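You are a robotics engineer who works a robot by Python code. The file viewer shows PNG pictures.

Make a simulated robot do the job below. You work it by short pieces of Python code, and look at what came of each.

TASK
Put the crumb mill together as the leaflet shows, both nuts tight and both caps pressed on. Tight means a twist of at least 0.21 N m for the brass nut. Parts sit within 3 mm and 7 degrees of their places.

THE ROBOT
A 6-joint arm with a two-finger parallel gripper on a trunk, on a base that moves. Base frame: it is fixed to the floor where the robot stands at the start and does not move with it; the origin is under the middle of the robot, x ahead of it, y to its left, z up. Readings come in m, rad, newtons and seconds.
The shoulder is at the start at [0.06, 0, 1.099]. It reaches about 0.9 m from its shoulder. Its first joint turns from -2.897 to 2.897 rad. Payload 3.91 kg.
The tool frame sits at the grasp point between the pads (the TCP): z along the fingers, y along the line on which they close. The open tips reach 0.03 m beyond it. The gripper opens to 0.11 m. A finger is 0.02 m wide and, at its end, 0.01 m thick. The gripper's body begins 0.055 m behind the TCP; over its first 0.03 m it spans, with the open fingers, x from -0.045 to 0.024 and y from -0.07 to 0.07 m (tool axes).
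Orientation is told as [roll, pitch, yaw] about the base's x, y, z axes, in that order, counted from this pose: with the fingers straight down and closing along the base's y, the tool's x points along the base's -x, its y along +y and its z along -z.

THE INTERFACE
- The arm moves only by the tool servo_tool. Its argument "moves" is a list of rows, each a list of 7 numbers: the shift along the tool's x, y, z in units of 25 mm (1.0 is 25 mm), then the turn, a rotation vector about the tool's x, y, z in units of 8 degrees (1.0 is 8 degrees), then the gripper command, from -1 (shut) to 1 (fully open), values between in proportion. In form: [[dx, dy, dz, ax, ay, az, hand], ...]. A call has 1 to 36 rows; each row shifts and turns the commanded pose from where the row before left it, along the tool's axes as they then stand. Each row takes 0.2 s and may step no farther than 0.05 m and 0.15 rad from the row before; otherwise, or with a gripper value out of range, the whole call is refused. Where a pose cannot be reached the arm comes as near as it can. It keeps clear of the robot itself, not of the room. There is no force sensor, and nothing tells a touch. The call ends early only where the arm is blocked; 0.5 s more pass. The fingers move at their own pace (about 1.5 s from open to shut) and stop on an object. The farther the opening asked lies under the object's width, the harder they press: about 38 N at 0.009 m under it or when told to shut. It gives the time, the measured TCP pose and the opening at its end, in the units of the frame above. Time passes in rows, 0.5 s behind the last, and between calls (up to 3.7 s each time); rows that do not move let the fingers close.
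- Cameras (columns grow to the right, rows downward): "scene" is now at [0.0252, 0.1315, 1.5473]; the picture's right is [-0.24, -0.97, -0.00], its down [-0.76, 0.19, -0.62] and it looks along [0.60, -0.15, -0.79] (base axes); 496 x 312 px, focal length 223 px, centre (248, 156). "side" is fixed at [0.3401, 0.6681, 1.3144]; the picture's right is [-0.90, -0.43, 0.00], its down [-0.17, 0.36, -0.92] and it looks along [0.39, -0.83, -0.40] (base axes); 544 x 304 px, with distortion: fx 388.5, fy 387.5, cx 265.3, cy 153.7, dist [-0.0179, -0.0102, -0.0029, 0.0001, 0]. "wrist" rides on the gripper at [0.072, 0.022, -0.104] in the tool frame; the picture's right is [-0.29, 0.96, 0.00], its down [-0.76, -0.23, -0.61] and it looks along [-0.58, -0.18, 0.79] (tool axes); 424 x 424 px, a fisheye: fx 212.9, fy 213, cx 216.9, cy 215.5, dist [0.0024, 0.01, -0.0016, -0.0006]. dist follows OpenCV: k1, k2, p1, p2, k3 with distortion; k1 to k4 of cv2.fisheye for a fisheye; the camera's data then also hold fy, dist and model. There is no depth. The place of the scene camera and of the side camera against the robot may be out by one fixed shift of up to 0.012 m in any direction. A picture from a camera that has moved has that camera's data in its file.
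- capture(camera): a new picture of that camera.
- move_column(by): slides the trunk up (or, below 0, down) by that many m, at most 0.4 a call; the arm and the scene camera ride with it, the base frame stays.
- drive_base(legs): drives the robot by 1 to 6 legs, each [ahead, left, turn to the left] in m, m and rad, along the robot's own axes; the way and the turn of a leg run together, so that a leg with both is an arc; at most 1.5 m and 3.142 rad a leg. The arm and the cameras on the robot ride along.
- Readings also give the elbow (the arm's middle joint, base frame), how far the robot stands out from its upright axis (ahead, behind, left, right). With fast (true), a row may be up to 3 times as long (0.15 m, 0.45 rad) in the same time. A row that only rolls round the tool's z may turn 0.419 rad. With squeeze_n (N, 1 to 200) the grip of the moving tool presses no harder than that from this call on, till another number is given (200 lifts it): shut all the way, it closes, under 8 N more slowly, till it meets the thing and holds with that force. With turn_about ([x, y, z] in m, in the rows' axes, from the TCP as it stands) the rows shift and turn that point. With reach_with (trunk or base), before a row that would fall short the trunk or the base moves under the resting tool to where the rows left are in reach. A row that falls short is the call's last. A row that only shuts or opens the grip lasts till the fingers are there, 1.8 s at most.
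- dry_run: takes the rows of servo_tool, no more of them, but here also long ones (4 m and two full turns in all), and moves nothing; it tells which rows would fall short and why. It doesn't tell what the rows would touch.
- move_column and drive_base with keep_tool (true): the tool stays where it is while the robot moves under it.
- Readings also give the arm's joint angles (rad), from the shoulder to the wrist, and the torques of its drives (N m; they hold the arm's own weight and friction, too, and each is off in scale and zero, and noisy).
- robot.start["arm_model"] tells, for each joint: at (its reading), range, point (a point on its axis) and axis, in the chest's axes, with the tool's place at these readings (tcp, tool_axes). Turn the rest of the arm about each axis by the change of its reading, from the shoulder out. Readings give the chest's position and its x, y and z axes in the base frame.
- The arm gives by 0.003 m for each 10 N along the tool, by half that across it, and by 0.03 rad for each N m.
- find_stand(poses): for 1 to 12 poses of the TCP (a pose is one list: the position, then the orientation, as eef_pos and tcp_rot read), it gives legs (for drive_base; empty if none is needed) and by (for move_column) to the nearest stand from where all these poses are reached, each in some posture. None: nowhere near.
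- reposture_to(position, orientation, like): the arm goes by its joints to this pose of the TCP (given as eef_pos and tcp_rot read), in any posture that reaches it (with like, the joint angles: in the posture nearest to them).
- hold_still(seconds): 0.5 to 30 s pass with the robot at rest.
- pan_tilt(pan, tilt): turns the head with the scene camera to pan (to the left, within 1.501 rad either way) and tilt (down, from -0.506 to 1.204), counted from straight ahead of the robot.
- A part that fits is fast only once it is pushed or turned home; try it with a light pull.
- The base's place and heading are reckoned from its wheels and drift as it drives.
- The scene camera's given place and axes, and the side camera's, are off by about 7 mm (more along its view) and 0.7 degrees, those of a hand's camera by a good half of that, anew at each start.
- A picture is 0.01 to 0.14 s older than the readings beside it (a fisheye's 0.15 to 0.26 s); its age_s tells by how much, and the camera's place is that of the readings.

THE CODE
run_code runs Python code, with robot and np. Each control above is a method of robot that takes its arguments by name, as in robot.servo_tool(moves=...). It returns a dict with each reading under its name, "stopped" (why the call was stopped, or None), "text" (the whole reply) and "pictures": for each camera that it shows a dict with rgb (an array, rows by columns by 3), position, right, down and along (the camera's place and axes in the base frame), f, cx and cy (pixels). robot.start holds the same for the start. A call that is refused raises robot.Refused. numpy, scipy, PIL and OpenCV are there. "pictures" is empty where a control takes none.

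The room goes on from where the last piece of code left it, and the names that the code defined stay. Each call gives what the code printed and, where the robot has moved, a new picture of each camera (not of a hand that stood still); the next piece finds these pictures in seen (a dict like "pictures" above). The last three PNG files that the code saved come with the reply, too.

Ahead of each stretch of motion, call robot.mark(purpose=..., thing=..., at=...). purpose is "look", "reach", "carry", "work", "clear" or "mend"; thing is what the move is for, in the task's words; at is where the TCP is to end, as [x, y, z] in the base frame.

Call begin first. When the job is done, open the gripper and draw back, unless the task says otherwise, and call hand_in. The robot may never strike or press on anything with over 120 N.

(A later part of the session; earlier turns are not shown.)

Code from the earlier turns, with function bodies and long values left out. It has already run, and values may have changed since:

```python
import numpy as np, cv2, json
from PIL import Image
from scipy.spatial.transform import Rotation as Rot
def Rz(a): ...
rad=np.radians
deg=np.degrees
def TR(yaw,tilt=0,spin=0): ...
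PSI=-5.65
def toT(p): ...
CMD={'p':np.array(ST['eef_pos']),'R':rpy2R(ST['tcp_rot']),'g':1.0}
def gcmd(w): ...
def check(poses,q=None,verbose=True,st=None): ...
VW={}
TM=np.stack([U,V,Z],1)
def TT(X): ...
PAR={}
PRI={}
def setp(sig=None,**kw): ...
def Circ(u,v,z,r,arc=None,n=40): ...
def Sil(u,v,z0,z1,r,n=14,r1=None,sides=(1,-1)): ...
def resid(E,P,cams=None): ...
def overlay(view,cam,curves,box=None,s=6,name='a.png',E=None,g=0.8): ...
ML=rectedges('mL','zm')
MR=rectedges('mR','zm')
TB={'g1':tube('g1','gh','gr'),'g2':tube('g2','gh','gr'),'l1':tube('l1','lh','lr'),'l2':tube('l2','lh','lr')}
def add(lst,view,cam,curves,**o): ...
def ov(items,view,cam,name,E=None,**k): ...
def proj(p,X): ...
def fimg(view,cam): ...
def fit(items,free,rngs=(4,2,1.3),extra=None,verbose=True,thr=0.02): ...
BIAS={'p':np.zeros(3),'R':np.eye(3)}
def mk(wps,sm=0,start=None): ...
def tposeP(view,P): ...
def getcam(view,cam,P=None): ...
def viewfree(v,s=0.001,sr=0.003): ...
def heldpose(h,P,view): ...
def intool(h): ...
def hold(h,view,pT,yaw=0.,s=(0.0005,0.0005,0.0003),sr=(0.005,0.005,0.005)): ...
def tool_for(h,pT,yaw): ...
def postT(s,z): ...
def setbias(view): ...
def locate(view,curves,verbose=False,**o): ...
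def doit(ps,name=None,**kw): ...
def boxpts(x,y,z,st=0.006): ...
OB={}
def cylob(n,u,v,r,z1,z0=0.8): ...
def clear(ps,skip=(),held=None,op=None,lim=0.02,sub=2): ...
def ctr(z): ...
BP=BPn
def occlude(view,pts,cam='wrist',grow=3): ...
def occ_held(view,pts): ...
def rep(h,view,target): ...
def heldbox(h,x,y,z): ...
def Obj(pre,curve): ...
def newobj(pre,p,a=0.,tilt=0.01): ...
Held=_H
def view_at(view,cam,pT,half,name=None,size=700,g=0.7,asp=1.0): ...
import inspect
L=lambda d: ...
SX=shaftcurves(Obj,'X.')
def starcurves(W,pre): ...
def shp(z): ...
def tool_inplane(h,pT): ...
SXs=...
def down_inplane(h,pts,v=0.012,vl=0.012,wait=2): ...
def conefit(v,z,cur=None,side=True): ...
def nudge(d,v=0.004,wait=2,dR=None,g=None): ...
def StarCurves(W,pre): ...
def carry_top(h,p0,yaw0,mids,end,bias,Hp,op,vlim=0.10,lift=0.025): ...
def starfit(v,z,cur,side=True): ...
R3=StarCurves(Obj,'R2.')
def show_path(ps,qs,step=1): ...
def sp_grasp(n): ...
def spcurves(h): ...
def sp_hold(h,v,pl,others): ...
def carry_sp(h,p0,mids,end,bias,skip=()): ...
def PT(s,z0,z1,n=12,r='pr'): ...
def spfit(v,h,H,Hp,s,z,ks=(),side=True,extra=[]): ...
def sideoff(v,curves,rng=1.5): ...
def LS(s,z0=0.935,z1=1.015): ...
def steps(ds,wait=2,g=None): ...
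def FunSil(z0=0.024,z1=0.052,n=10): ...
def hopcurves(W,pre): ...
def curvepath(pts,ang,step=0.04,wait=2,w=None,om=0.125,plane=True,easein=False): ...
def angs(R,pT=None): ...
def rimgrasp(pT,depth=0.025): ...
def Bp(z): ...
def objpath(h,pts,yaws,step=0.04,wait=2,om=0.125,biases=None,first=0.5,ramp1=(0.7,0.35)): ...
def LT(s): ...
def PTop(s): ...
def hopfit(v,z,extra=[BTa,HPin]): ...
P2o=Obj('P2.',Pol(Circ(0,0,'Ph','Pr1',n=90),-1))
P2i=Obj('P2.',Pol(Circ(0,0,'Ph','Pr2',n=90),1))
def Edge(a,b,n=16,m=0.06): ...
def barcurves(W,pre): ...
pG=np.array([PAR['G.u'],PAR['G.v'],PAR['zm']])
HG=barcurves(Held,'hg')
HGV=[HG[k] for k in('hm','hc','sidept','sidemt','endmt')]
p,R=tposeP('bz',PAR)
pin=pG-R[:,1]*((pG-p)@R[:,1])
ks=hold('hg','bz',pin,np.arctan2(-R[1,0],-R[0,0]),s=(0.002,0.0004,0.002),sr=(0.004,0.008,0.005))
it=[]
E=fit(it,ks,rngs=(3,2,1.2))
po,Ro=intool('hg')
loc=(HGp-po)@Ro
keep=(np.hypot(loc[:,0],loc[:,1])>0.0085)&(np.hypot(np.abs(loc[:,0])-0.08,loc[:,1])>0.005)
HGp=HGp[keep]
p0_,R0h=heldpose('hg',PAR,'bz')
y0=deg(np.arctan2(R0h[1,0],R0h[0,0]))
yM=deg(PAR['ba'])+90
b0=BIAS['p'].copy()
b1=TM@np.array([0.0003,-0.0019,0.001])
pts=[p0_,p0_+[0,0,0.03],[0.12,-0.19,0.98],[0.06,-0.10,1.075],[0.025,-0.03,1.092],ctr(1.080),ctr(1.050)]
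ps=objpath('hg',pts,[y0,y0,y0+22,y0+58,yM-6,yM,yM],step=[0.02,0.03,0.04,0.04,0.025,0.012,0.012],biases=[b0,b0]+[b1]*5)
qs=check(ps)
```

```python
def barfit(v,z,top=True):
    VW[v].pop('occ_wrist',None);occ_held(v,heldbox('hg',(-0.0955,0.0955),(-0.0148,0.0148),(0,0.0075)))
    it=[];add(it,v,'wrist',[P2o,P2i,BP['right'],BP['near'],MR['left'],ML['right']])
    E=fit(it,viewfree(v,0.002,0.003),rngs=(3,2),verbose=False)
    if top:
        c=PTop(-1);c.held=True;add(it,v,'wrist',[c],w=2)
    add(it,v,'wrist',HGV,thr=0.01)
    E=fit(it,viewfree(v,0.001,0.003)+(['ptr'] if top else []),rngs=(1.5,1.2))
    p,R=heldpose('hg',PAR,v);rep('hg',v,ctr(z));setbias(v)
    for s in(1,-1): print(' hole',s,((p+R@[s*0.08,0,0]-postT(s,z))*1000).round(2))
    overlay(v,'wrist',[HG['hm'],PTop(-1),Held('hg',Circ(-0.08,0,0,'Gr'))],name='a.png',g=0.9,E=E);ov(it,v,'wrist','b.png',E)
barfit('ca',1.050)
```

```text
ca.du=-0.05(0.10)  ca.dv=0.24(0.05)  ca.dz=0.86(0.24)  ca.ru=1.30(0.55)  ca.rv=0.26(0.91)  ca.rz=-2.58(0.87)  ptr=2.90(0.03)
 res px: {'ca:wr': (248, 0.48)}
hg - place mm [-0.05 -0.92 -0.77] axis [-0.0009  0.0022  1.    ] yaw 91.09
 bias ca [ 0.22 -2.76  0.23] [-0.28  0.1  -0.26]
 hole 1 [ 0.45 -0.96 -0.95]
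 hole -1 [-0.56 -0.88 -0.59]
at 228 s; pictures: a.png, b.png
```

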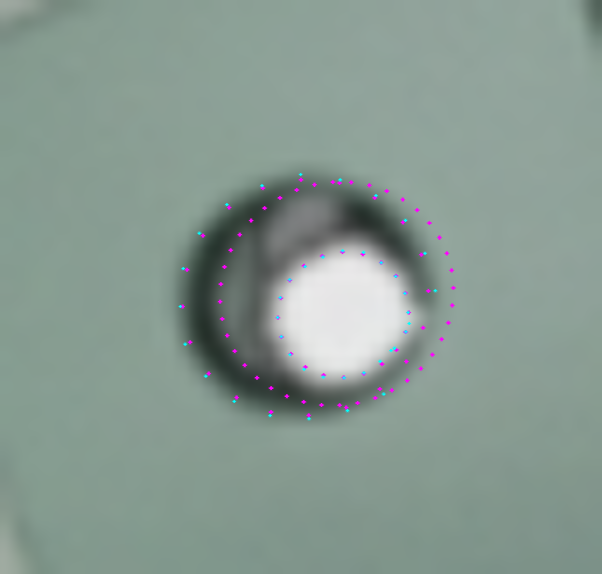

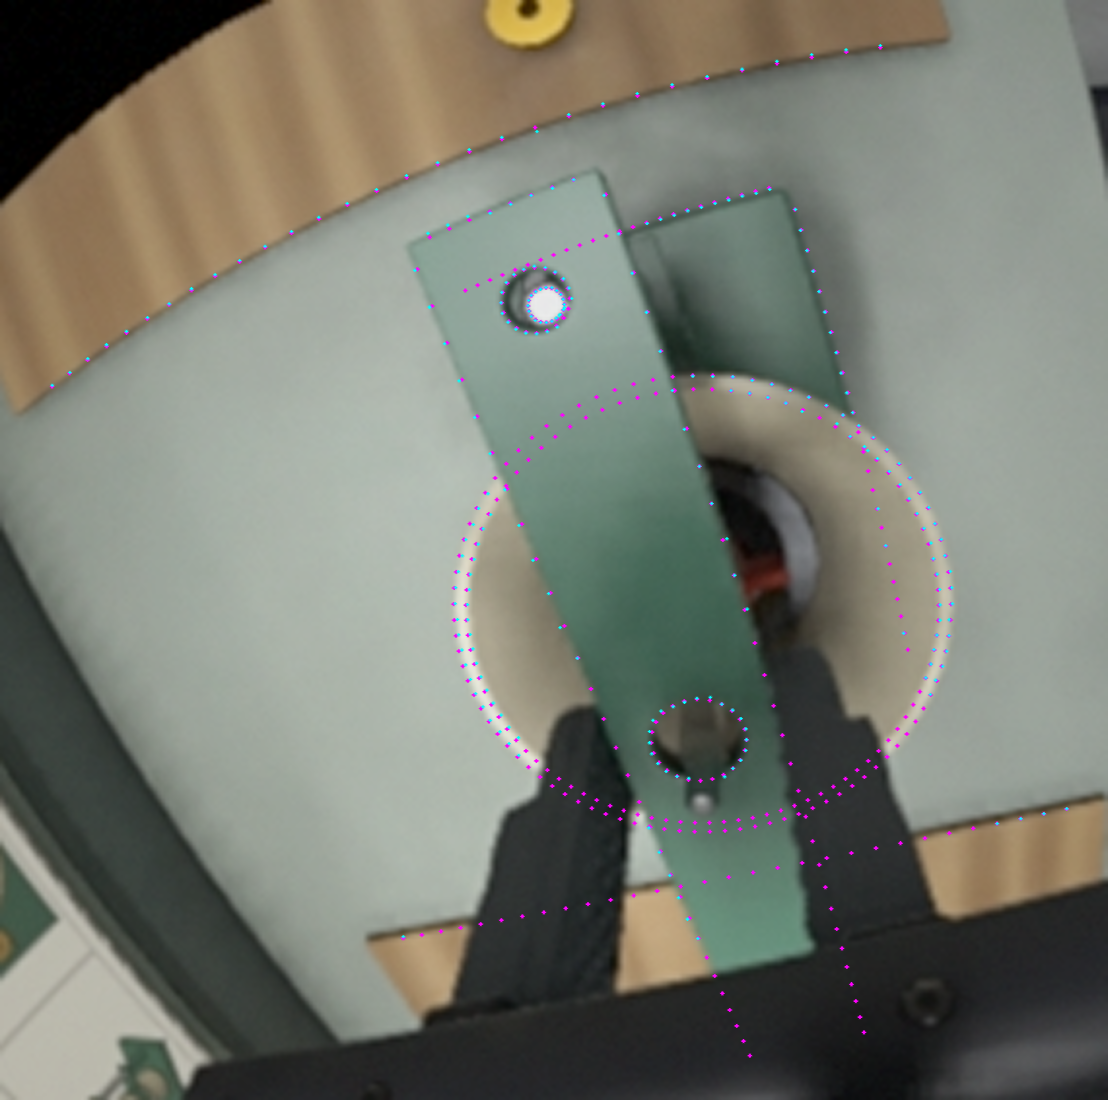

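```python
v='ca';it=[];c=PTop(-1);c.held=True
add(it,v,'wrist',[P2o,P2i,BP['right'],BP['near'],MR['left'],MR['near'],ML['near']]);add(it,v,'wrist',[c],w=2);add(it,v,'wrist',HGV,thr=0.01)
add(it,'bx','wrist',[P2o,P2i,BP['left'],BP['near'],LS(1),LT(1),PT(1,1.024,1.042,6),SX['rnd'],R3['top']])
E=fit(it,viewfree(v,0.001,0.003)+viewfree('bx')+['P2.u','P2.v','P2.z','P2.rx','P2.ry','hg.x','hg.y','hg.z','hg.rz','hg.ry'],rngs=(1.5,1.2))
print([(round(float(np.mean(r)),2),len(r)) if len(r) else None for r in resid(E,PAR)])
p,R=heldpose('hg',PAR,v);rep('hg',v,ctr(1.05));setbias(v)
for s in(1,-1): print(' hole',s,((p+R@[s*0.08,0,0]-postT(s,1.05))*1000).round(2))
sideoff('ca',dict(post=PT(1,1.026,1.042,5),postR=PT(-1,1.026,1.042,5),sp=LS(1,0.96,1.015)))
```

```text
ca.du=-0.41(0.14)  ca.dv=0.30(0.05)  ca.dz=1.43(0.33)  ca.ru=0.33(0.63)  ca.rv=-0.19(0.93)  ca.rz=0.03(1.09)  bx.du=1.47(0.09)  bx.dv=-0.37(0.11)  bx.dz=0.88(0.23)  bx.ru=-0.48(0.63)  bx.rv=-1.22(2.31)  bx.rz=1.63(1.69)  P2.u=13.63(0.21)  P2.v=-5.65(0.18)  P2.z=942.57(0.24)  P2.rx=5.93(2.71)  P2.ry=1.43(3.07)  hg.x=-0.83(0.06)  hg.y=-0.15(0.08)  hg.z=-0.09(0.22)  hg.rz=0.31(1.42)  hg.ry=2.38(5.04)
 res px: {'ca:wr': (243, 0.26), 'bx:wr': (287, 0.21)}
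[(0.15, 47), (0.01, 41), (0.16, 10), (0.01, 14), (0.37, 30), None, (-0.24, 1), (-0.02, 20), (-0.08, 20), (-0.29, 22), (0.2, 12), (-0.18, 18), (0.2, 8), (-0.01, 61), (0.05, 69), (-0.08, 24), None, (-0.22, 28), (-0.04, 37), (0.18, 12), (-0.06, 26), (-0.21, 30)]
hg - place mm [-0.27 -0.96  0.22] axis [-0.0014  0.0076  1.    ] yaw 91.22
 bias ca [-0.14 -2.7   0.79] [-0.33  0.07 -0.11]
 hole 1 [ 0.05 -1.   -0.39]
 hole -1 [-0.59 -0.91  0.82]
post [array([-0.12, -0.35, -0.18, -0.08, -0.15]), array([-0.74, -0.75, -0.67, -0.58, -0.4 ])]
postR [array([-0.17, -0.24, -0.28, -0.31, -0.29]), array([-0.29, -0.15, -1.35, -0.46, -0.45])]
sp [array([ 0.18,  0.05, -0.  , -0.03, -0.06, -0.06, -0.06, -0.06, -0.05, -0.08, -1.38, -0.23, -0.24, -0.27]), array([-0.22, -0.14, -0.29, -0.23, -0.16, -0.15, -0.2 , -0.18, -0.16, -0.15, -0.16, -0.3 , -0.28, -0.34])]
at 228 s; pictures: none, as the robot has not moved
```

```python
Rn=Rz(rad(0.15))@CMD['R']
ps=[(p,Rn,g) for p,R,g in steps([(0.2,0.5,-1),(0.25,0.6,-2.5),(0.25,0.6,-5),(0.25,0.6,-7.5),(0.25,0.6,-9)])]
doit(ps,'cb');barfit('cb',1.041)
```

```text
t 229.2 open 0.0297 stopped None q [0.101, 0.55, 0.0, 1.391, -0.003, 1.19, -1.695] tau [1.92, -15.38, 0.23, -7.41, -0.39, -0.12, 0.24]
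 err(T) mm [-1.1 -2.2 -0.4] rot deg [-0.46 -0.07 -0.28] T [ 0.0133 -0.0074  1.0693]
cb.du=1.03(0.09)  cb.dv=-0.77(0.05)  cb.dz=0.32(0.19)  cb.ru=1.18(0.50)  cb.rv=0.59(0.80)  cb.rz=0.51(0.76)  ptr=2.96(0.03)
 res px: {'cb:wr': (256, 0.24)}
hg - place mm [-0.01 -0.33  0.49] axis [-0.0018  0.0074  1.    ] yaw 91.2
 bias cb [-0.14 -2.68  1.06] [-0.32  0.05 -0.29]
 hole 1 [ 0.34 -0.37 -0.1 ]
 hole -1 [-0.36 -0.29  1.08]
at 229 s; pictures: scene, wrist, side, a.png, b.png
```

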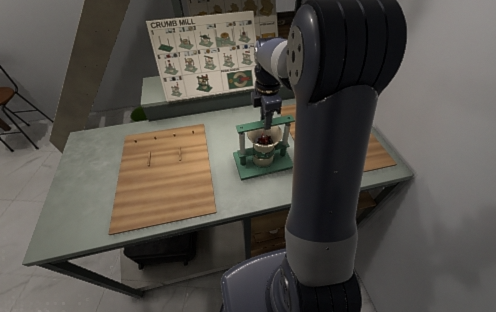

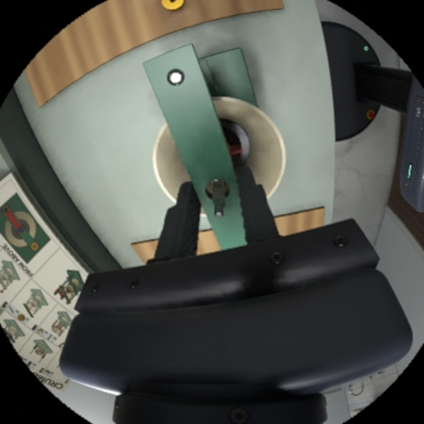

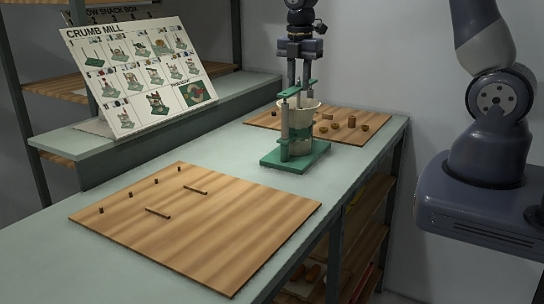

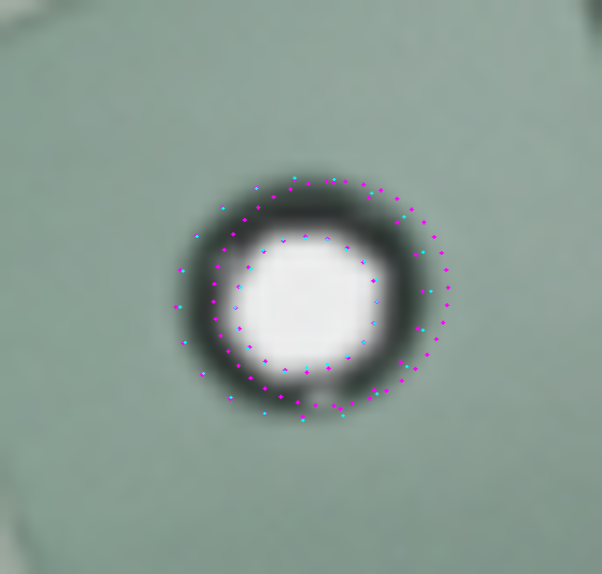

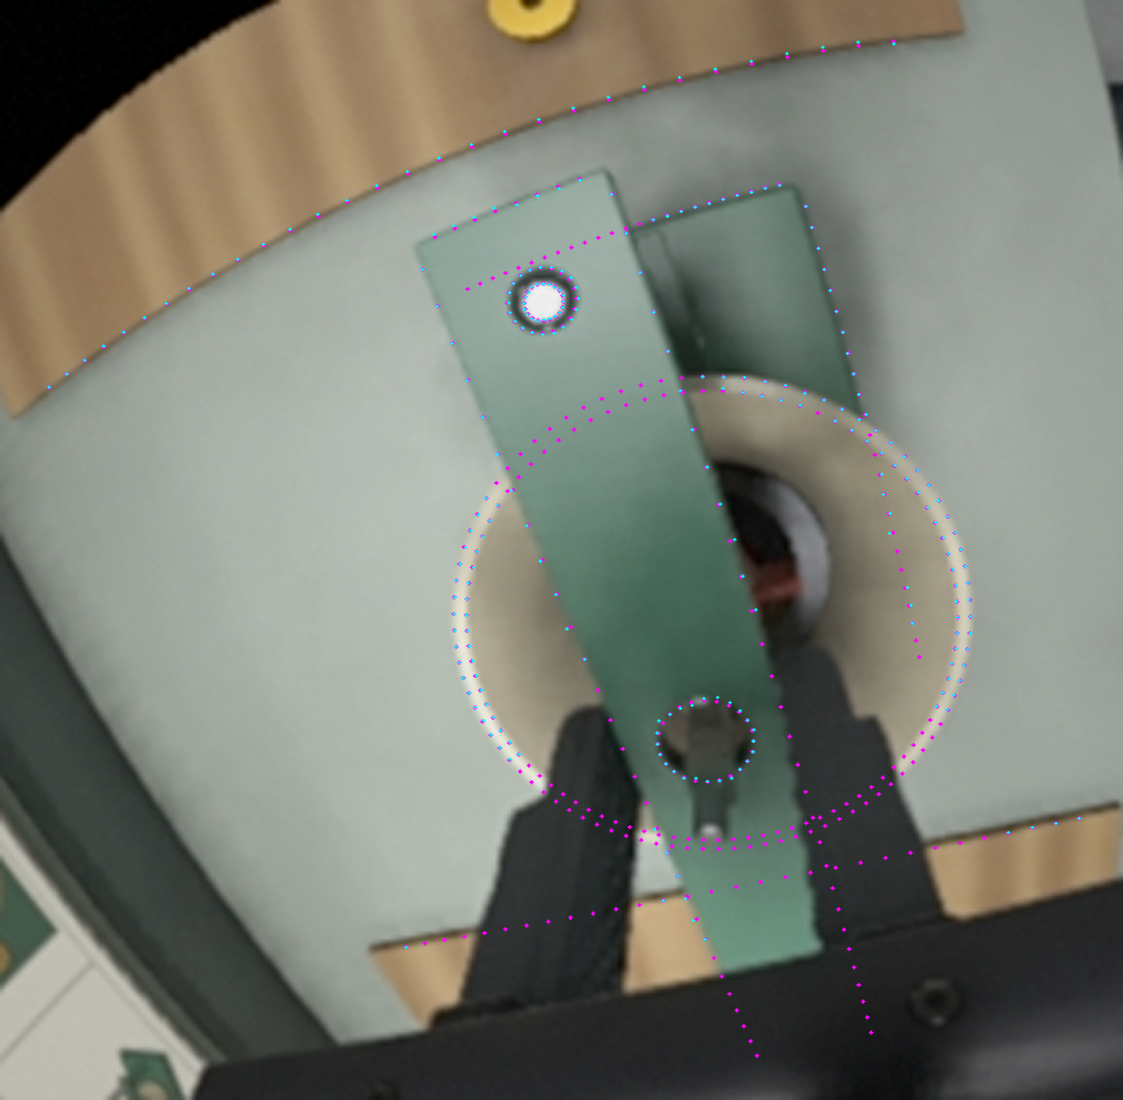

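```python
ps=nudge([0.0,0.0,-0.0203],v=0.007,wait=1)
ps+=[(ps[-1][0],ps[-1][1],gcmd(0.044))]*3
doit(ps,'cc')
pb=np.array([PAR['buu'],PAR['buv'],PAR['zm']+0.009])
def goodviews(pT,n=6,lim=205):
    good=[]
    for v in VW:
        if 'wrist' not in VW[v] or v=='_': continue
        try:
            c=getcam(v,'wrist');uv=proj(c,TT(np.array(pT)[None]))[0];d=np.linalg.norm(c['T']-pT)
            if np.hypot(uv[0]-217,uv[1]-215)<lim+20 and 6<uv[0]<418 and 6<uv[1]<418 and (c['R'][:,2]@(TT(pT)-c['position']))>0 and fimg(v,'wrist')[1][int(uv[1]),int(uv[0])]==0: good.append((round(float(d),3),v))
        except Exception as e: pass
    return sorted(good)[:n]
def sheet(pT,half,vs,name,size=460,g=0.7):
    ims=[view_at(v,'wrist',pT,half,size=size,g=g) for v in vs]
    while len(ims)%3: ims.append(ims[0]*0)
    Image.fromarray(np.concatenate([np.concatenate(ims[i:i+3],1) for i in range(0,len(ims),3)],0)).save(name)
gv=goodviews(pb,12);print(gv);sheet(pb,0.025,[g[1] for g in gv[:6]],'a.png')
view_at('cc','side',pb,0.04,'b.png');
```

```text
t 231.1 open 0.0437 stopped None q [0.101, 0.579, 0.0, 1.417, -0.002, 1.138, -1.696] tau [1.74, -15.54, -0.02, -6.55, -0.37, -0.19, 0.22]
 err(T) mm [-1.  -2.3  0.2] rot deg [-0.39  0.1  -0.05] T [ 0.0134 -0.0075  1.0496]
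[(0.207, 'bt'), (0.23, 'bs'), (0.37, 'a'), (0.53, 's1')]
at 231 s; pictures: scene, wrist, side, a.png, b.png
```

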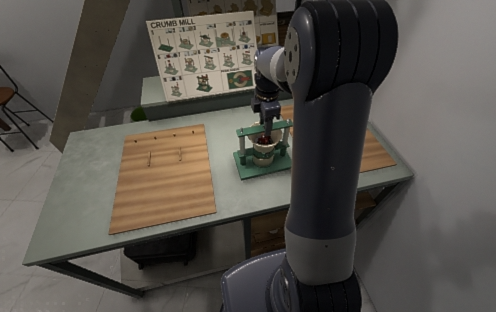

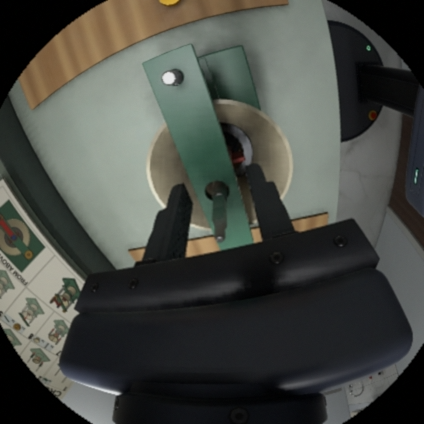

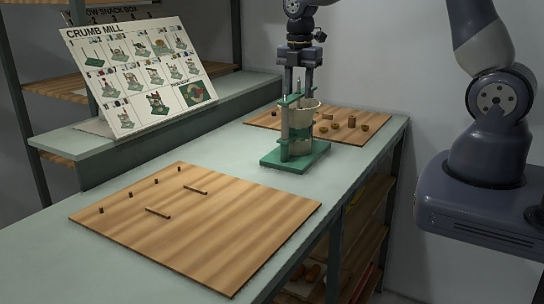

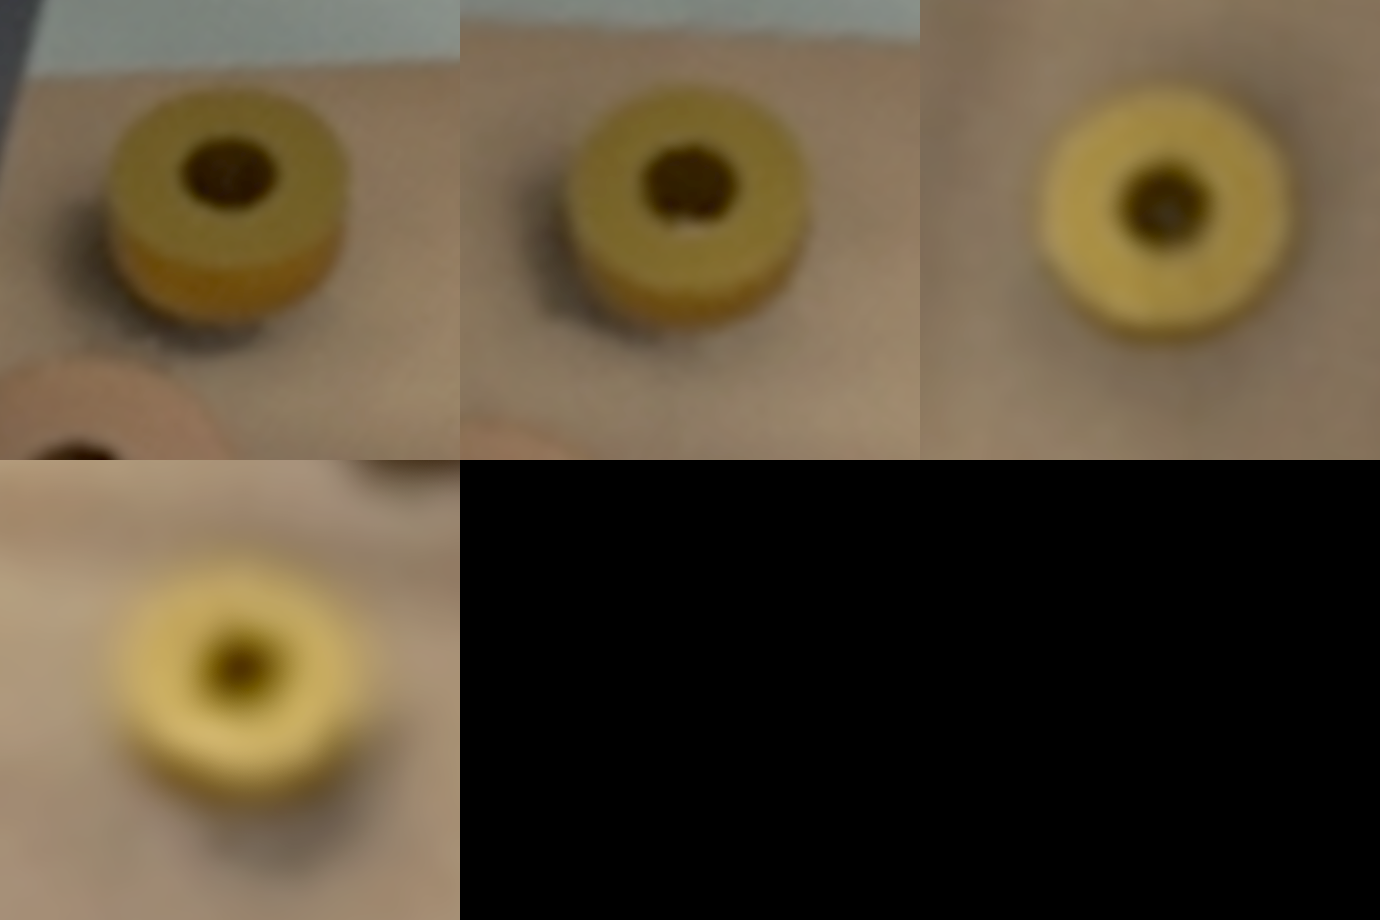

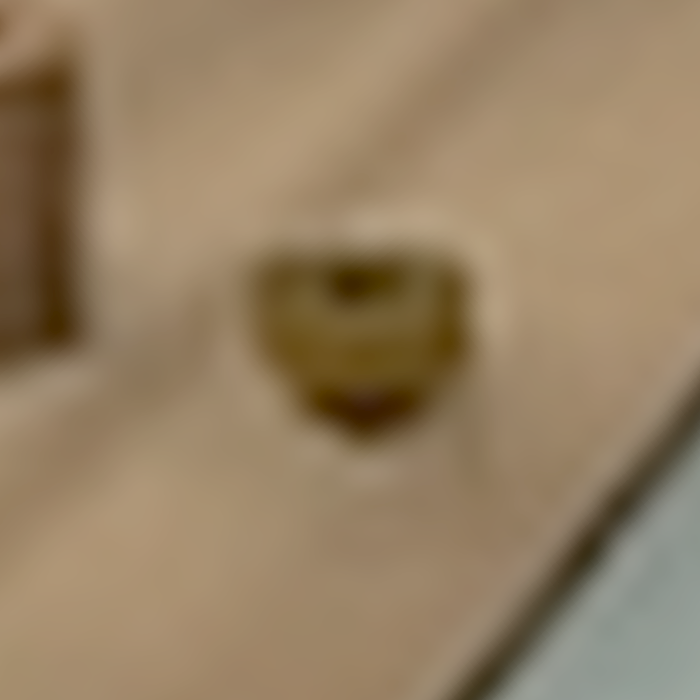

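```python
kk=newobj('G2.',ctr(1.021),rad(91.2));G2=barcurves(Obj,'G2.');G2V=[G2[k] for k in('hm','sidept','sidemt','endmt')]
G2c=Obj('G2.',Circ(0,0,'Gt','Gc',(60,300),n=32))
def nomask(c):
    f=lambda P,cam:c(P,cam);f.held=True;f.pol=getattr(c,'pol',0);return f
def occ_bar(v):
    Rb=Rz(PAR['G2.a']);occlude(v,np.array([PAR['G2.u'],PAR['G2.v'],PAR['G2.z']])+boxpts((-0.0955,0.0955),(-0.0148,0.0148),(0,0.0075),0.004)@Rb.T)
v='cc';VW[v].pop('occ_wrist',None);occ_bar(v)
it=[];add(it,v,'wrist',[P2o,P2i,BP['right'],BP['near'],MR['left']]);add(it,v,'wrist',[nomask(PTop(-1))],w=2)
E=fit(it,viewfree(v,0.002,0.003),rngs=(3,2),verbose=False)
SXt=[SX['sq2'],SX['pin']]
add(it,v,'wrist',[nomask(c) for c in G2V+[G2c]],thr=0.008);add(it,v,'wrist',[nomask(c) for c in SXt],thr=0.008)
add(it,v,'side',[SXs[2],Obj('X.',Sil(0,0,0.085,0.10,'xr',6))],w=0.7)
PRI['G2.z']=(1.0208,0.0005);PRI['G2.rx']=(0,0.002);PRI['G2.ry']=(0,0.002)
E=fit(it,viewfree(v)+kk+['X.rx','X.ry'],rngs=(2,1.3));setbias(v)
overlay(v,'wrist',[G2c]+SXt+G2V,name='a.png',E=E,g=0.55,box=(135,40,265,250),s=5.5)
print('bar hole - shaft',(np.array([PAR['G2.u'],PAR['G2.v']])-shp(1.025)[:2])*1000,'bar-ctr',(np.array([PAR['G2.u'],PAR['G2.v']])-ctr(0)[:2])*1000)
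```

```text
cc.du=0.52(0.08)  cc.dv=-0.86(0.04)  cc.dz=0.13(0.18)  cc.ru=2.48(0.57)  cc.rv=-0.26(0.85)  cc.rz=-1.21(0.86)  G2.u=15.33(0.10)  G2.v=-7.10(0.06)  G2.z=1020.96(0.25)  G2.a=1590.97(1.53)  G2.rx=-0.01(1.94)  G2.ry=-0.35(1.99)  X.rx=-5.56(3.31)  X.ry=-2.35(1.00)
 res px: {'cc:wr': (268, 0.35), 'cc:si': (23, 0.32)}
 bias cc [ 0.36 -2.6   0.36] [-0.2   0.18 -0.24]
bar hole - shaft [ 1.1394 -1.2522] bar-ctr [ 0.7455 -0.0245]
at 231 s; pictures: a.png
```

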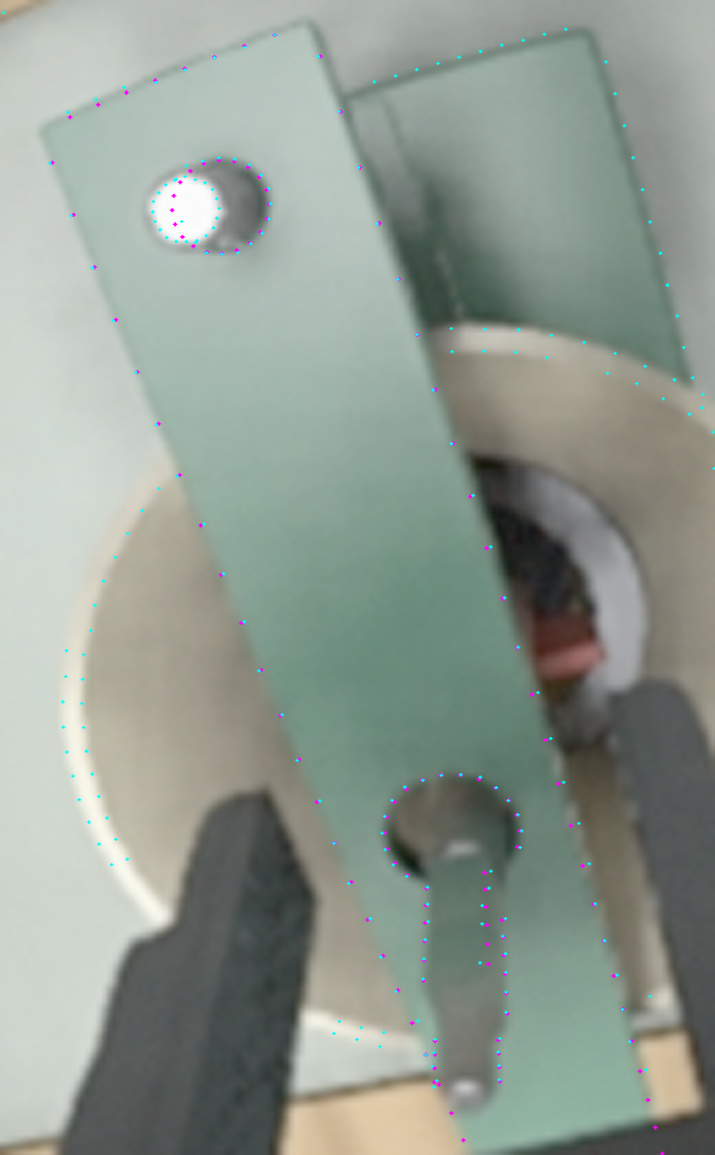

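```python
PAR['X.rx']=-0.0005
OB['topbar']=('b',PAR['G2.u'],PAR['G2.v'],PAR['G2.a'],0.0955,0.0148,1.021,1.0285)
cylob('knob',-0.0426,-0.3045,0.0128,0.8865);cylob('bu',PAR['buu'],PAR['buv'],0.013,0.8665)
def vpath(pts,yaws,w=None,step=0.04,wait=2,om=0.125,**k):
    "path of the upright hand; pts are commanded T points, yaws in the T frame"
    return curvepath(pts,[[0,0,y] for y in yaws],step=step,wait=wait,w=w,om=om,plane=False,**k)
pgT=np.array([PAR['buu'],PAR['buv'],PAR['zm']+0.0395]);YB=20
BIAS.update(p=TM@np.array([0.0,-0.0015,0.0005]),R=np.eye(3));bT=TM.T@BIAS['p'];c0=toT(CMD['p'])
ps=vpath([c0,c0+[0,-0.028,0.03],[0.005,-0.105,1.092],[-0.06,-0.235,1.02],pgT+[0,0,0.04]-bT],[91.4,91.4,80,42,YB],w=[0.044]*5)
qs=check(ps);clear(ps);show_path(ps,qs,3)
p2=mk([dict(p=TT(pgT),R=TR(PSI+YB),v=0.02,w=0.038)],start=dict(p=ps[-1][0],R=ps[-1][1],g=ps[-1][2]));clear(ps+p2)
```

```text
rows 15 worst ik err 0.0000 q end [ 0.74  0.83  0.    1.43  0.    0.89 -1.09] min [ 0.12  0.55  0.    1.3   0.    0.89 -1.77] max [ 0.74  0.83  0.    1.43  0.    1.27 -1.09] max dq 0.08
 clear mm: {'fing-topbar': (6.2, 0), 'fing-shaft': (15.4, 0), 'fing-postR': (17.6, 2)}
0 [ 0.0144 -0.0164  1.0656] head 0.0 tilt 0.0 bear -7.2 [ 0.12  0.56  0.    1.38  0.    1.19 -1.72] 44
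3 [ 0.001  -0.1204  1.0907] head 0.0 tilt 0.0 bear -19.8 [ 0.34  0.56  0.    1.3   0.    1.27 -1.68] 44
6 [-0.036  -0.1958  1.0545] head 0.0 tilt 0.0 bear -29.8 [ 0.52  0.6   0.    1.36  0.    1.18 -1.49] 44
9 [-0.0717 -0.2553  0.9946] head 0.0 tilt 0.0 bear -38.0 [ 0.66  0.7   0.    1.41  0.    1.03 -1.26] 44
12 [-0.092  -0.2872  0.9274] head 0.0 tilt 0.0 bear -42.4 [ 0.74  0.83  0.    1.43  0.    0.89 -1.09] 44
14 [-0.092  -0.2872  0.9274] head 0.0 tilt 0.0 bear -42.4 [ 0.74  0.83  0.    1.43  0.    0.89 -1.09] 44
 clear mm: {'fing-bu': (6.0, 17), 'fing-topbar': (6.2, 0), 'fing-table': (10.8, 17), 'fing-shaft': (15.4, 0), 'fing-postR': (17.6, 2), 'fing-knob': (18.2, 17)}
at 231 s; pictures: none, as the robot has not moved
```

```python
robot.mark(purpose='reach',thing='bush',at=[float(x) for x in TT(pgT)])
doit(ps,'cd')
setp(buf=0.008,bus=0.008)
def bushcurves(W,pre): return dict(top=W(pre,Circ(0,0,'buh','bur')),hole=W(pre,Circ(0,0,'buh','bui',n=20)),bot=W(pre,Circ(0,0,'buf','bur','near')))
newobj('U.',[PAR['buu'],PAR['buv'],PAR['zm']]);UC=bushcurves(Obj,'U.')
newobj('K.',[-0.0426,-0.3045,PAR['zm']]);setp(Kh=0.038,Kr=0.0125,Ki=0.004)
def knobcurves(W,pre): return dict(top=W(pre,Circ(0,0,'Kh','Kr')),hole=W(pre,Circ(0,0,'Kh','Ki',n=20)),bot=W(pre,Circ(0,0,0,'Kr','near')),sil=W(pre,Sil(0,0,0.004,0.034,'Kr',8)))
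KC=knobcurves(Obj,'K.')
overlay('cd','wrist',L(UC)+L(KC)+[MR['near'],MR['left'],TB['nA']['top'],TB['nB']['top']],name='a.png',box=(60,20,424,270),s=3.8,g=0.7);overlay('bt','wrist',L(UC)+L(KC),name='b.png',g=0.7);
```

```text
t 234.8 open 0.0437 stopped None q [0.74, 0.827, 0.0, 1.422, -0.002, 0.894, -1.096] tau [1.79, -17.77, 0.08, -5.52, -0.38, -0.19, 0.26]
 err(T) mm [-0.9 -1.   0.8] rot deg [0.15 0.1  0.37] T [-0.0929 -0.2882  0.9282]
at 235 s; pictures: scene, wrist, side, a.png, b.png
```

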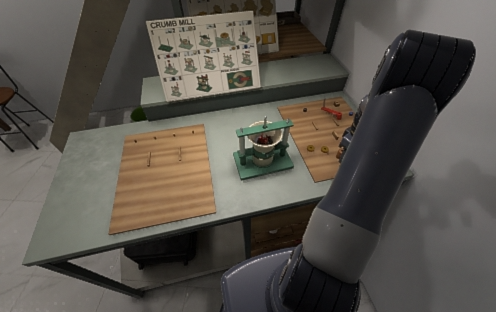

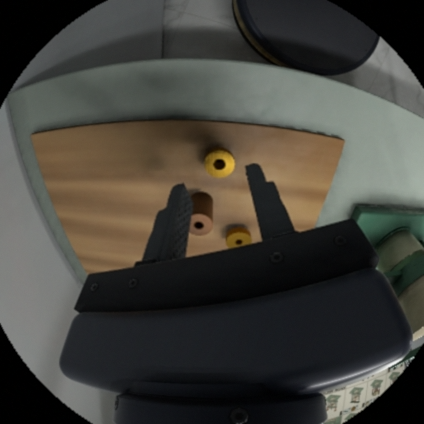

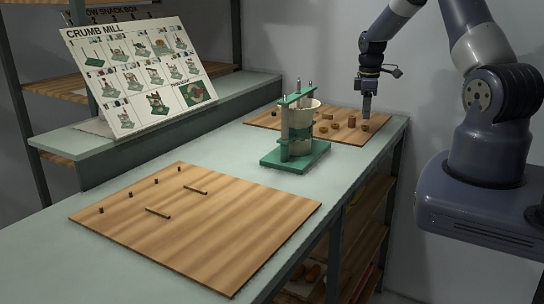

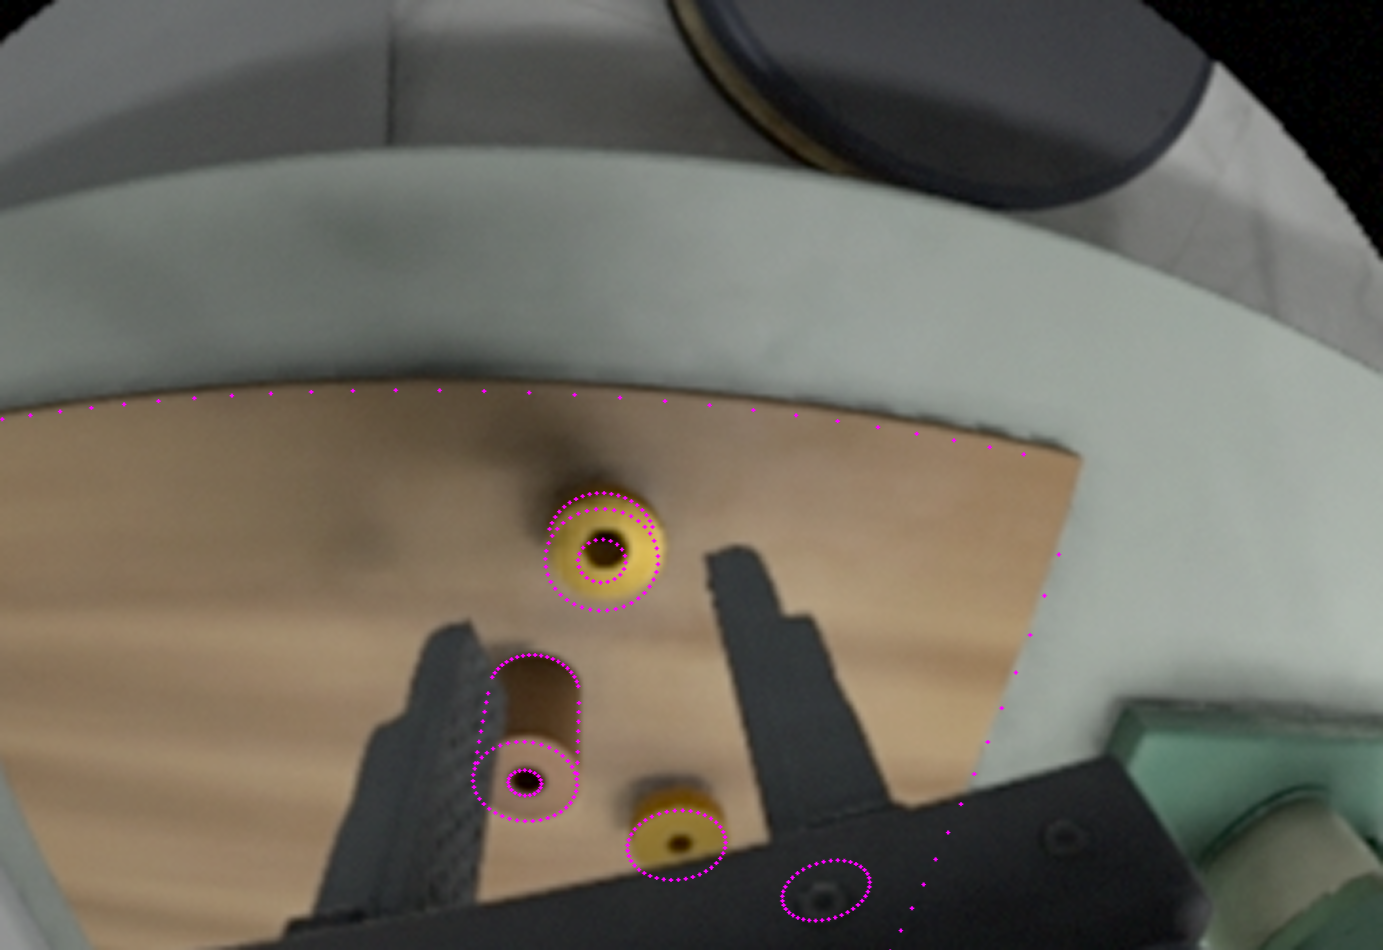

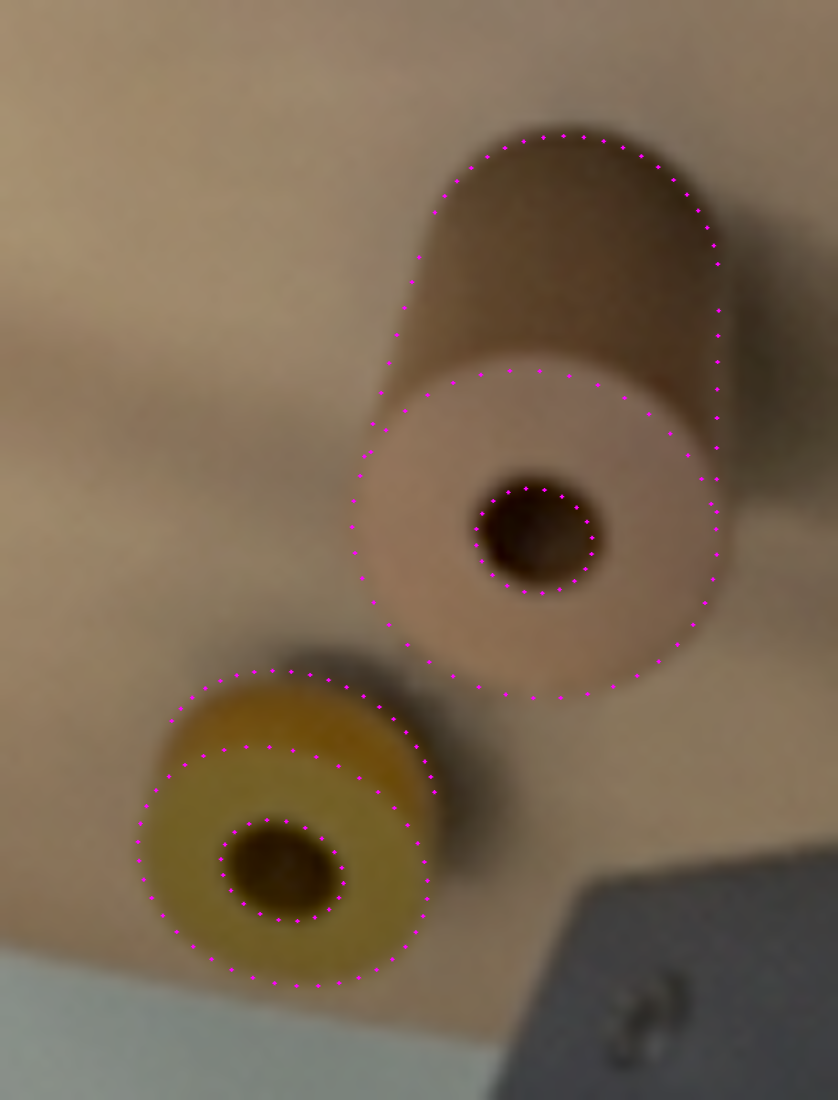

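```python
def nutcurves(W,pre): return dict(top=W(pre,Circ(0,0,'nh','nr')),hole=W(pre,Circ(0,0,'nh','ni',n=20)),bot=W(pre,Circ(0,0,0,'nr','near')),sil=W(pre,Sil(0,0,0.003,0.012,'nr',4)))
newobj('NA.',[PAR['nAu'],PAR['nAv'],PAR['zm']]);newobj('NB.',[PAR['nBu'],PAR['nBv'],PAR['zm']]);NA=nutcurves(Obj,'NA.');NB=nutcurves(Obj,'NB.')
PAR['U.u']-=0.001;PAR['buh']=0.0172
it=[]
for v in('a','bs','bt','cd'):
    add(it,v,'wrist',[UC['top'],UC['hole'],KC['top'],KC['hole'],NB['top'],NB['hole']]+([] if v=='a' else [UC['bot'],KC['bot']]),thr=0.008)
    add(it,v,'wrist',[MR['near']]+([MR['left']] if v in('a','cd') else [MR['far']]))
for v in('a','bs','bo','ao','br'): add(it,v,'wrist',[NA['top'],NA['hole']]+([] if v in('a','bs') else [NA['bot'],NB['top'],NB['bot']]),thr=0.008)
add(it,'cd','wrist',[NB['bot'],MR['right'],BP['near']],thr=0.008);add(it,'br','wrist',[KC['top'],KC['sil'],KC['bot']],thr=0.008)
add(it,'a','wrist',L(BP)+[MR['right'],MR['far']])
PRI['mRu']=(PAR['mRu'],0.001);PRI['mRhu']=(PAR['mRhu'],0.001)
fr=['U.u','U.v','buh','bur','bui','buf','K.u','K.v','Kh','Kr','Ki','NA.u','NA.v','NB.u','NB.v','nh','nr','ni','mRu','mRhu']
for v in('bs','bt','cd'): fr+=viewfree(v)
E=fit(it,fr,rngs=(3,2,1.3));setbias('cd')
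overlay('cd','wrist',L(UC)+L(KC)+[MR['near'],NB['top'],NB['bot']],name='a.png',box=(170,110,270,255),s=8,g=0.7,E=E);
```

```text
U.u=-93.52(0.10)  U.v=-288.44(0.11)  buh=17.14(0.14)  bur=12.89(0.05)  bui=5.44(0.05)  buf=7.95(0.22)  K.u=-42.02(0.08)  K.v=-304.57(0.10)  Kh=38.43(0.12)  Kr=12.85(0.05)  Ki=4.71(0.05)  NA.u=19.64(0.08)  NA.v=-208.96(0.09)  NB.u=0.40(0.08)  NB.v=-260.88(0.08)  nh=14.91(0.09)  nr=14.68(0.04)  ni=4.28(0.04)  mRu=88.09(0.23)  mRhu=215.16(0.22)  bs.du=0.42(0.21)  bs.dv=-0.62(0.20)  bs.dz=0.50(0.21)  bs.ru=-2.59(1.75)  bs.rv=-3.11(1.24)  bs.rz=-1.66(1.13)  bt.du=2.07(0.20)  bt.dv=0.21(0.16)  bt.dz=0.21(0.20)  bt.ru=-1.57(1.91)  bt.rv=0.62(1.19)  bt.rz=-1.66(1.42)  cd.du=0.06(0.19)  cd.dv=-0.60(0.16)  cd.dz=1.89(0.20)  cd.ru=-0.18(1.01)  cd.rv=-1.52(1.95)  cd.rz=-2.87(1.03)
 res px: {'a:wr': (364, 0.23), 'bs:wr': (298, 0.2), 'bt:wr': (230, 0.17), 'cd:wr': (217, 0.29), 'bo:wr': (130, 0.27), 'ao:wr': (140, 0.37), 'br:wr': (215, 0.41)}
 bias cd [-0.84 -3.08  2.25] [0.1  0.04 0.13]
at 235 s; pictures: a.png
```

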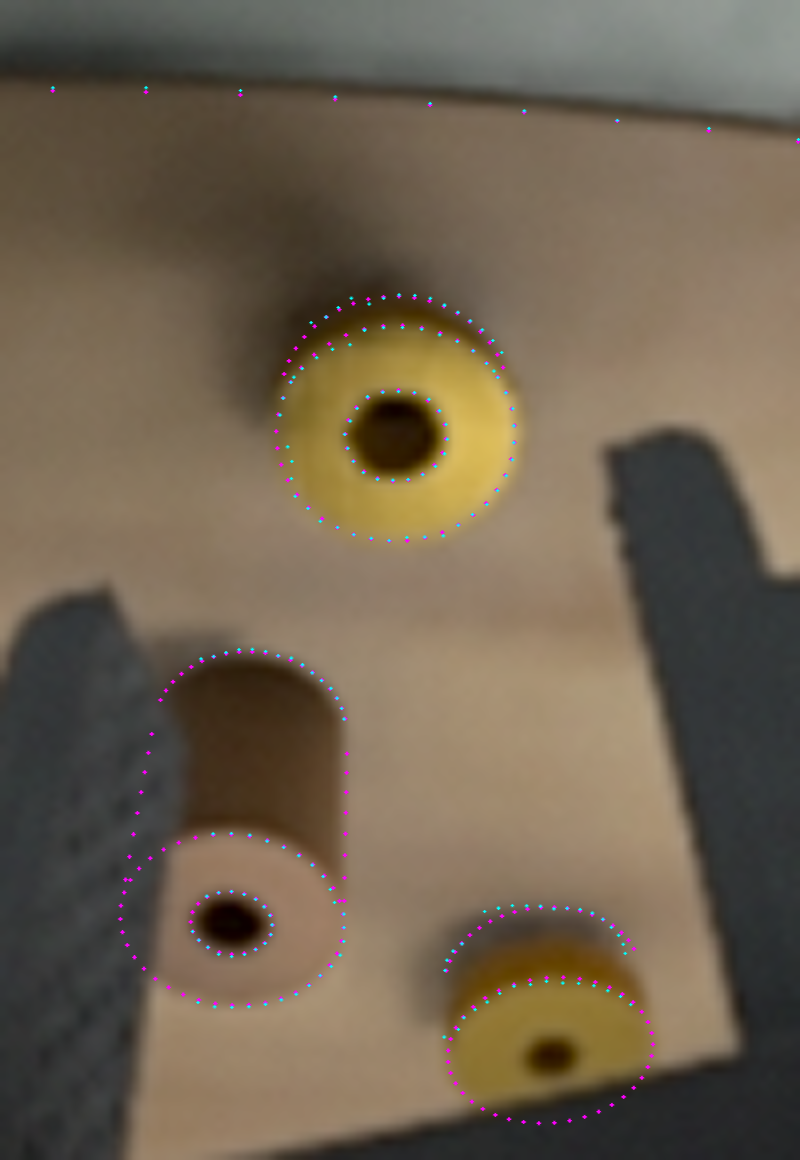

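```python
pU=np.array([PAR['U.u'],PAR['U.v'],PAR['zm']]);pgT=pU+[0,0,0.0392]
BIAS['p']=TM@np.array([-0.0007,-0.0025,0.0015])
ps=mk([dict(p=TT(pgT),R=TR(PSI+YB),v=0.015,w=0.038,wait=1)])
ps+=[(ps[-1][0],ps[-1][1],-1)]*2
doit(ps,'ce')
it,E=locate('ce',[MR['near'],MR['left'],MR['right'],KC['top'],KC['hole'],KC['bot']])
p,R=tposeP('ce',PAR);pin=pU-R[:,1]*((pU-p)@R[:,1]);pin[2]=PAR['zm']
ks=hold('hb','ce',pin,rad(YB),s=(0.001,0.0003,0.0007),sr=(0.005,0.005,1e-6))[:5]
HB=bushcurves(Held,'hb');add(it,'ce','wrist',L(HB),thr=0.008)
E=fit(it,viewfree('ce')+ks,rngs=(3,2,1.2));setbias('ce');rep('hb','ce',pU);print(intool('hb'))
overlay('ce','wrist',L(HB),name='a.png',E=E,g=0.7)
pn=np.array([PAR['NB.u'],PAR['NB.v'],PAR['zm']+0.008]);sheet(pn,0.022,['p','br','cd','bt','by','ar'],'b.png')
```

```text
t 236.9 open 0.0234 stopped None q [0.738, 0.906, 0.0, 1.435, 0.002, 0.801, -1.091] tau [1.97, -18.61, 0.26, -4.83, -0.36, -0.17, 0.19]
 err(T) mm [-0.5 -2.6  1.7] rot deg [ 0.11 -0.02  0.16] T [-0.0933 -0.2886  0.8878]
ce.du=1.18(0.12)  ce.dv=0.06(0.17)  ce.dz=0.33(0.17)  ce.ru=1.04(0.97)  ce.rv=-0.54(1.62)  ce.rz=-3.93(0.95)
 res px: {'ce:wr': (53, 0.29)}
held hb origin in tool [ 0.0017 -0.      0.0398]
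ce.du=1.22(0.12)  ce.dv=0.10(0.17)  ce.dz=0.30(0.17)  ce.ru=1.02(1.04)  ce.rv=-0.65(2.02)  ce.rz=-4.65(0.96)  hb.x=-0.26(0.24)  hb.y=-0.26(0.13)  hb.z=0.45(0.42)  hb.rx=1.43(4.78)  hb.ry=-1.53(4.71)
 res px: {'ce:wr': (102, 0.33)}
 bias ce [ 0.78 -1.48  2.03] [ 0.22 -0.   -0.16]
hb - place mm [-0.29  0.19  0.42] axis [-0.0011 -0.0018  1.    ] yaw 19.96
(array([ 0.002 , -0.0003,  0.0393]), array([[-1.    ,  0.0043,  0.0002],
       [ 0.0043,  1.    ,  0.0005],
       [-0.0002,  0.0005, -1.    ]]))
at 237 s; pictures: scene, wrist, side, a.png, b.png
```

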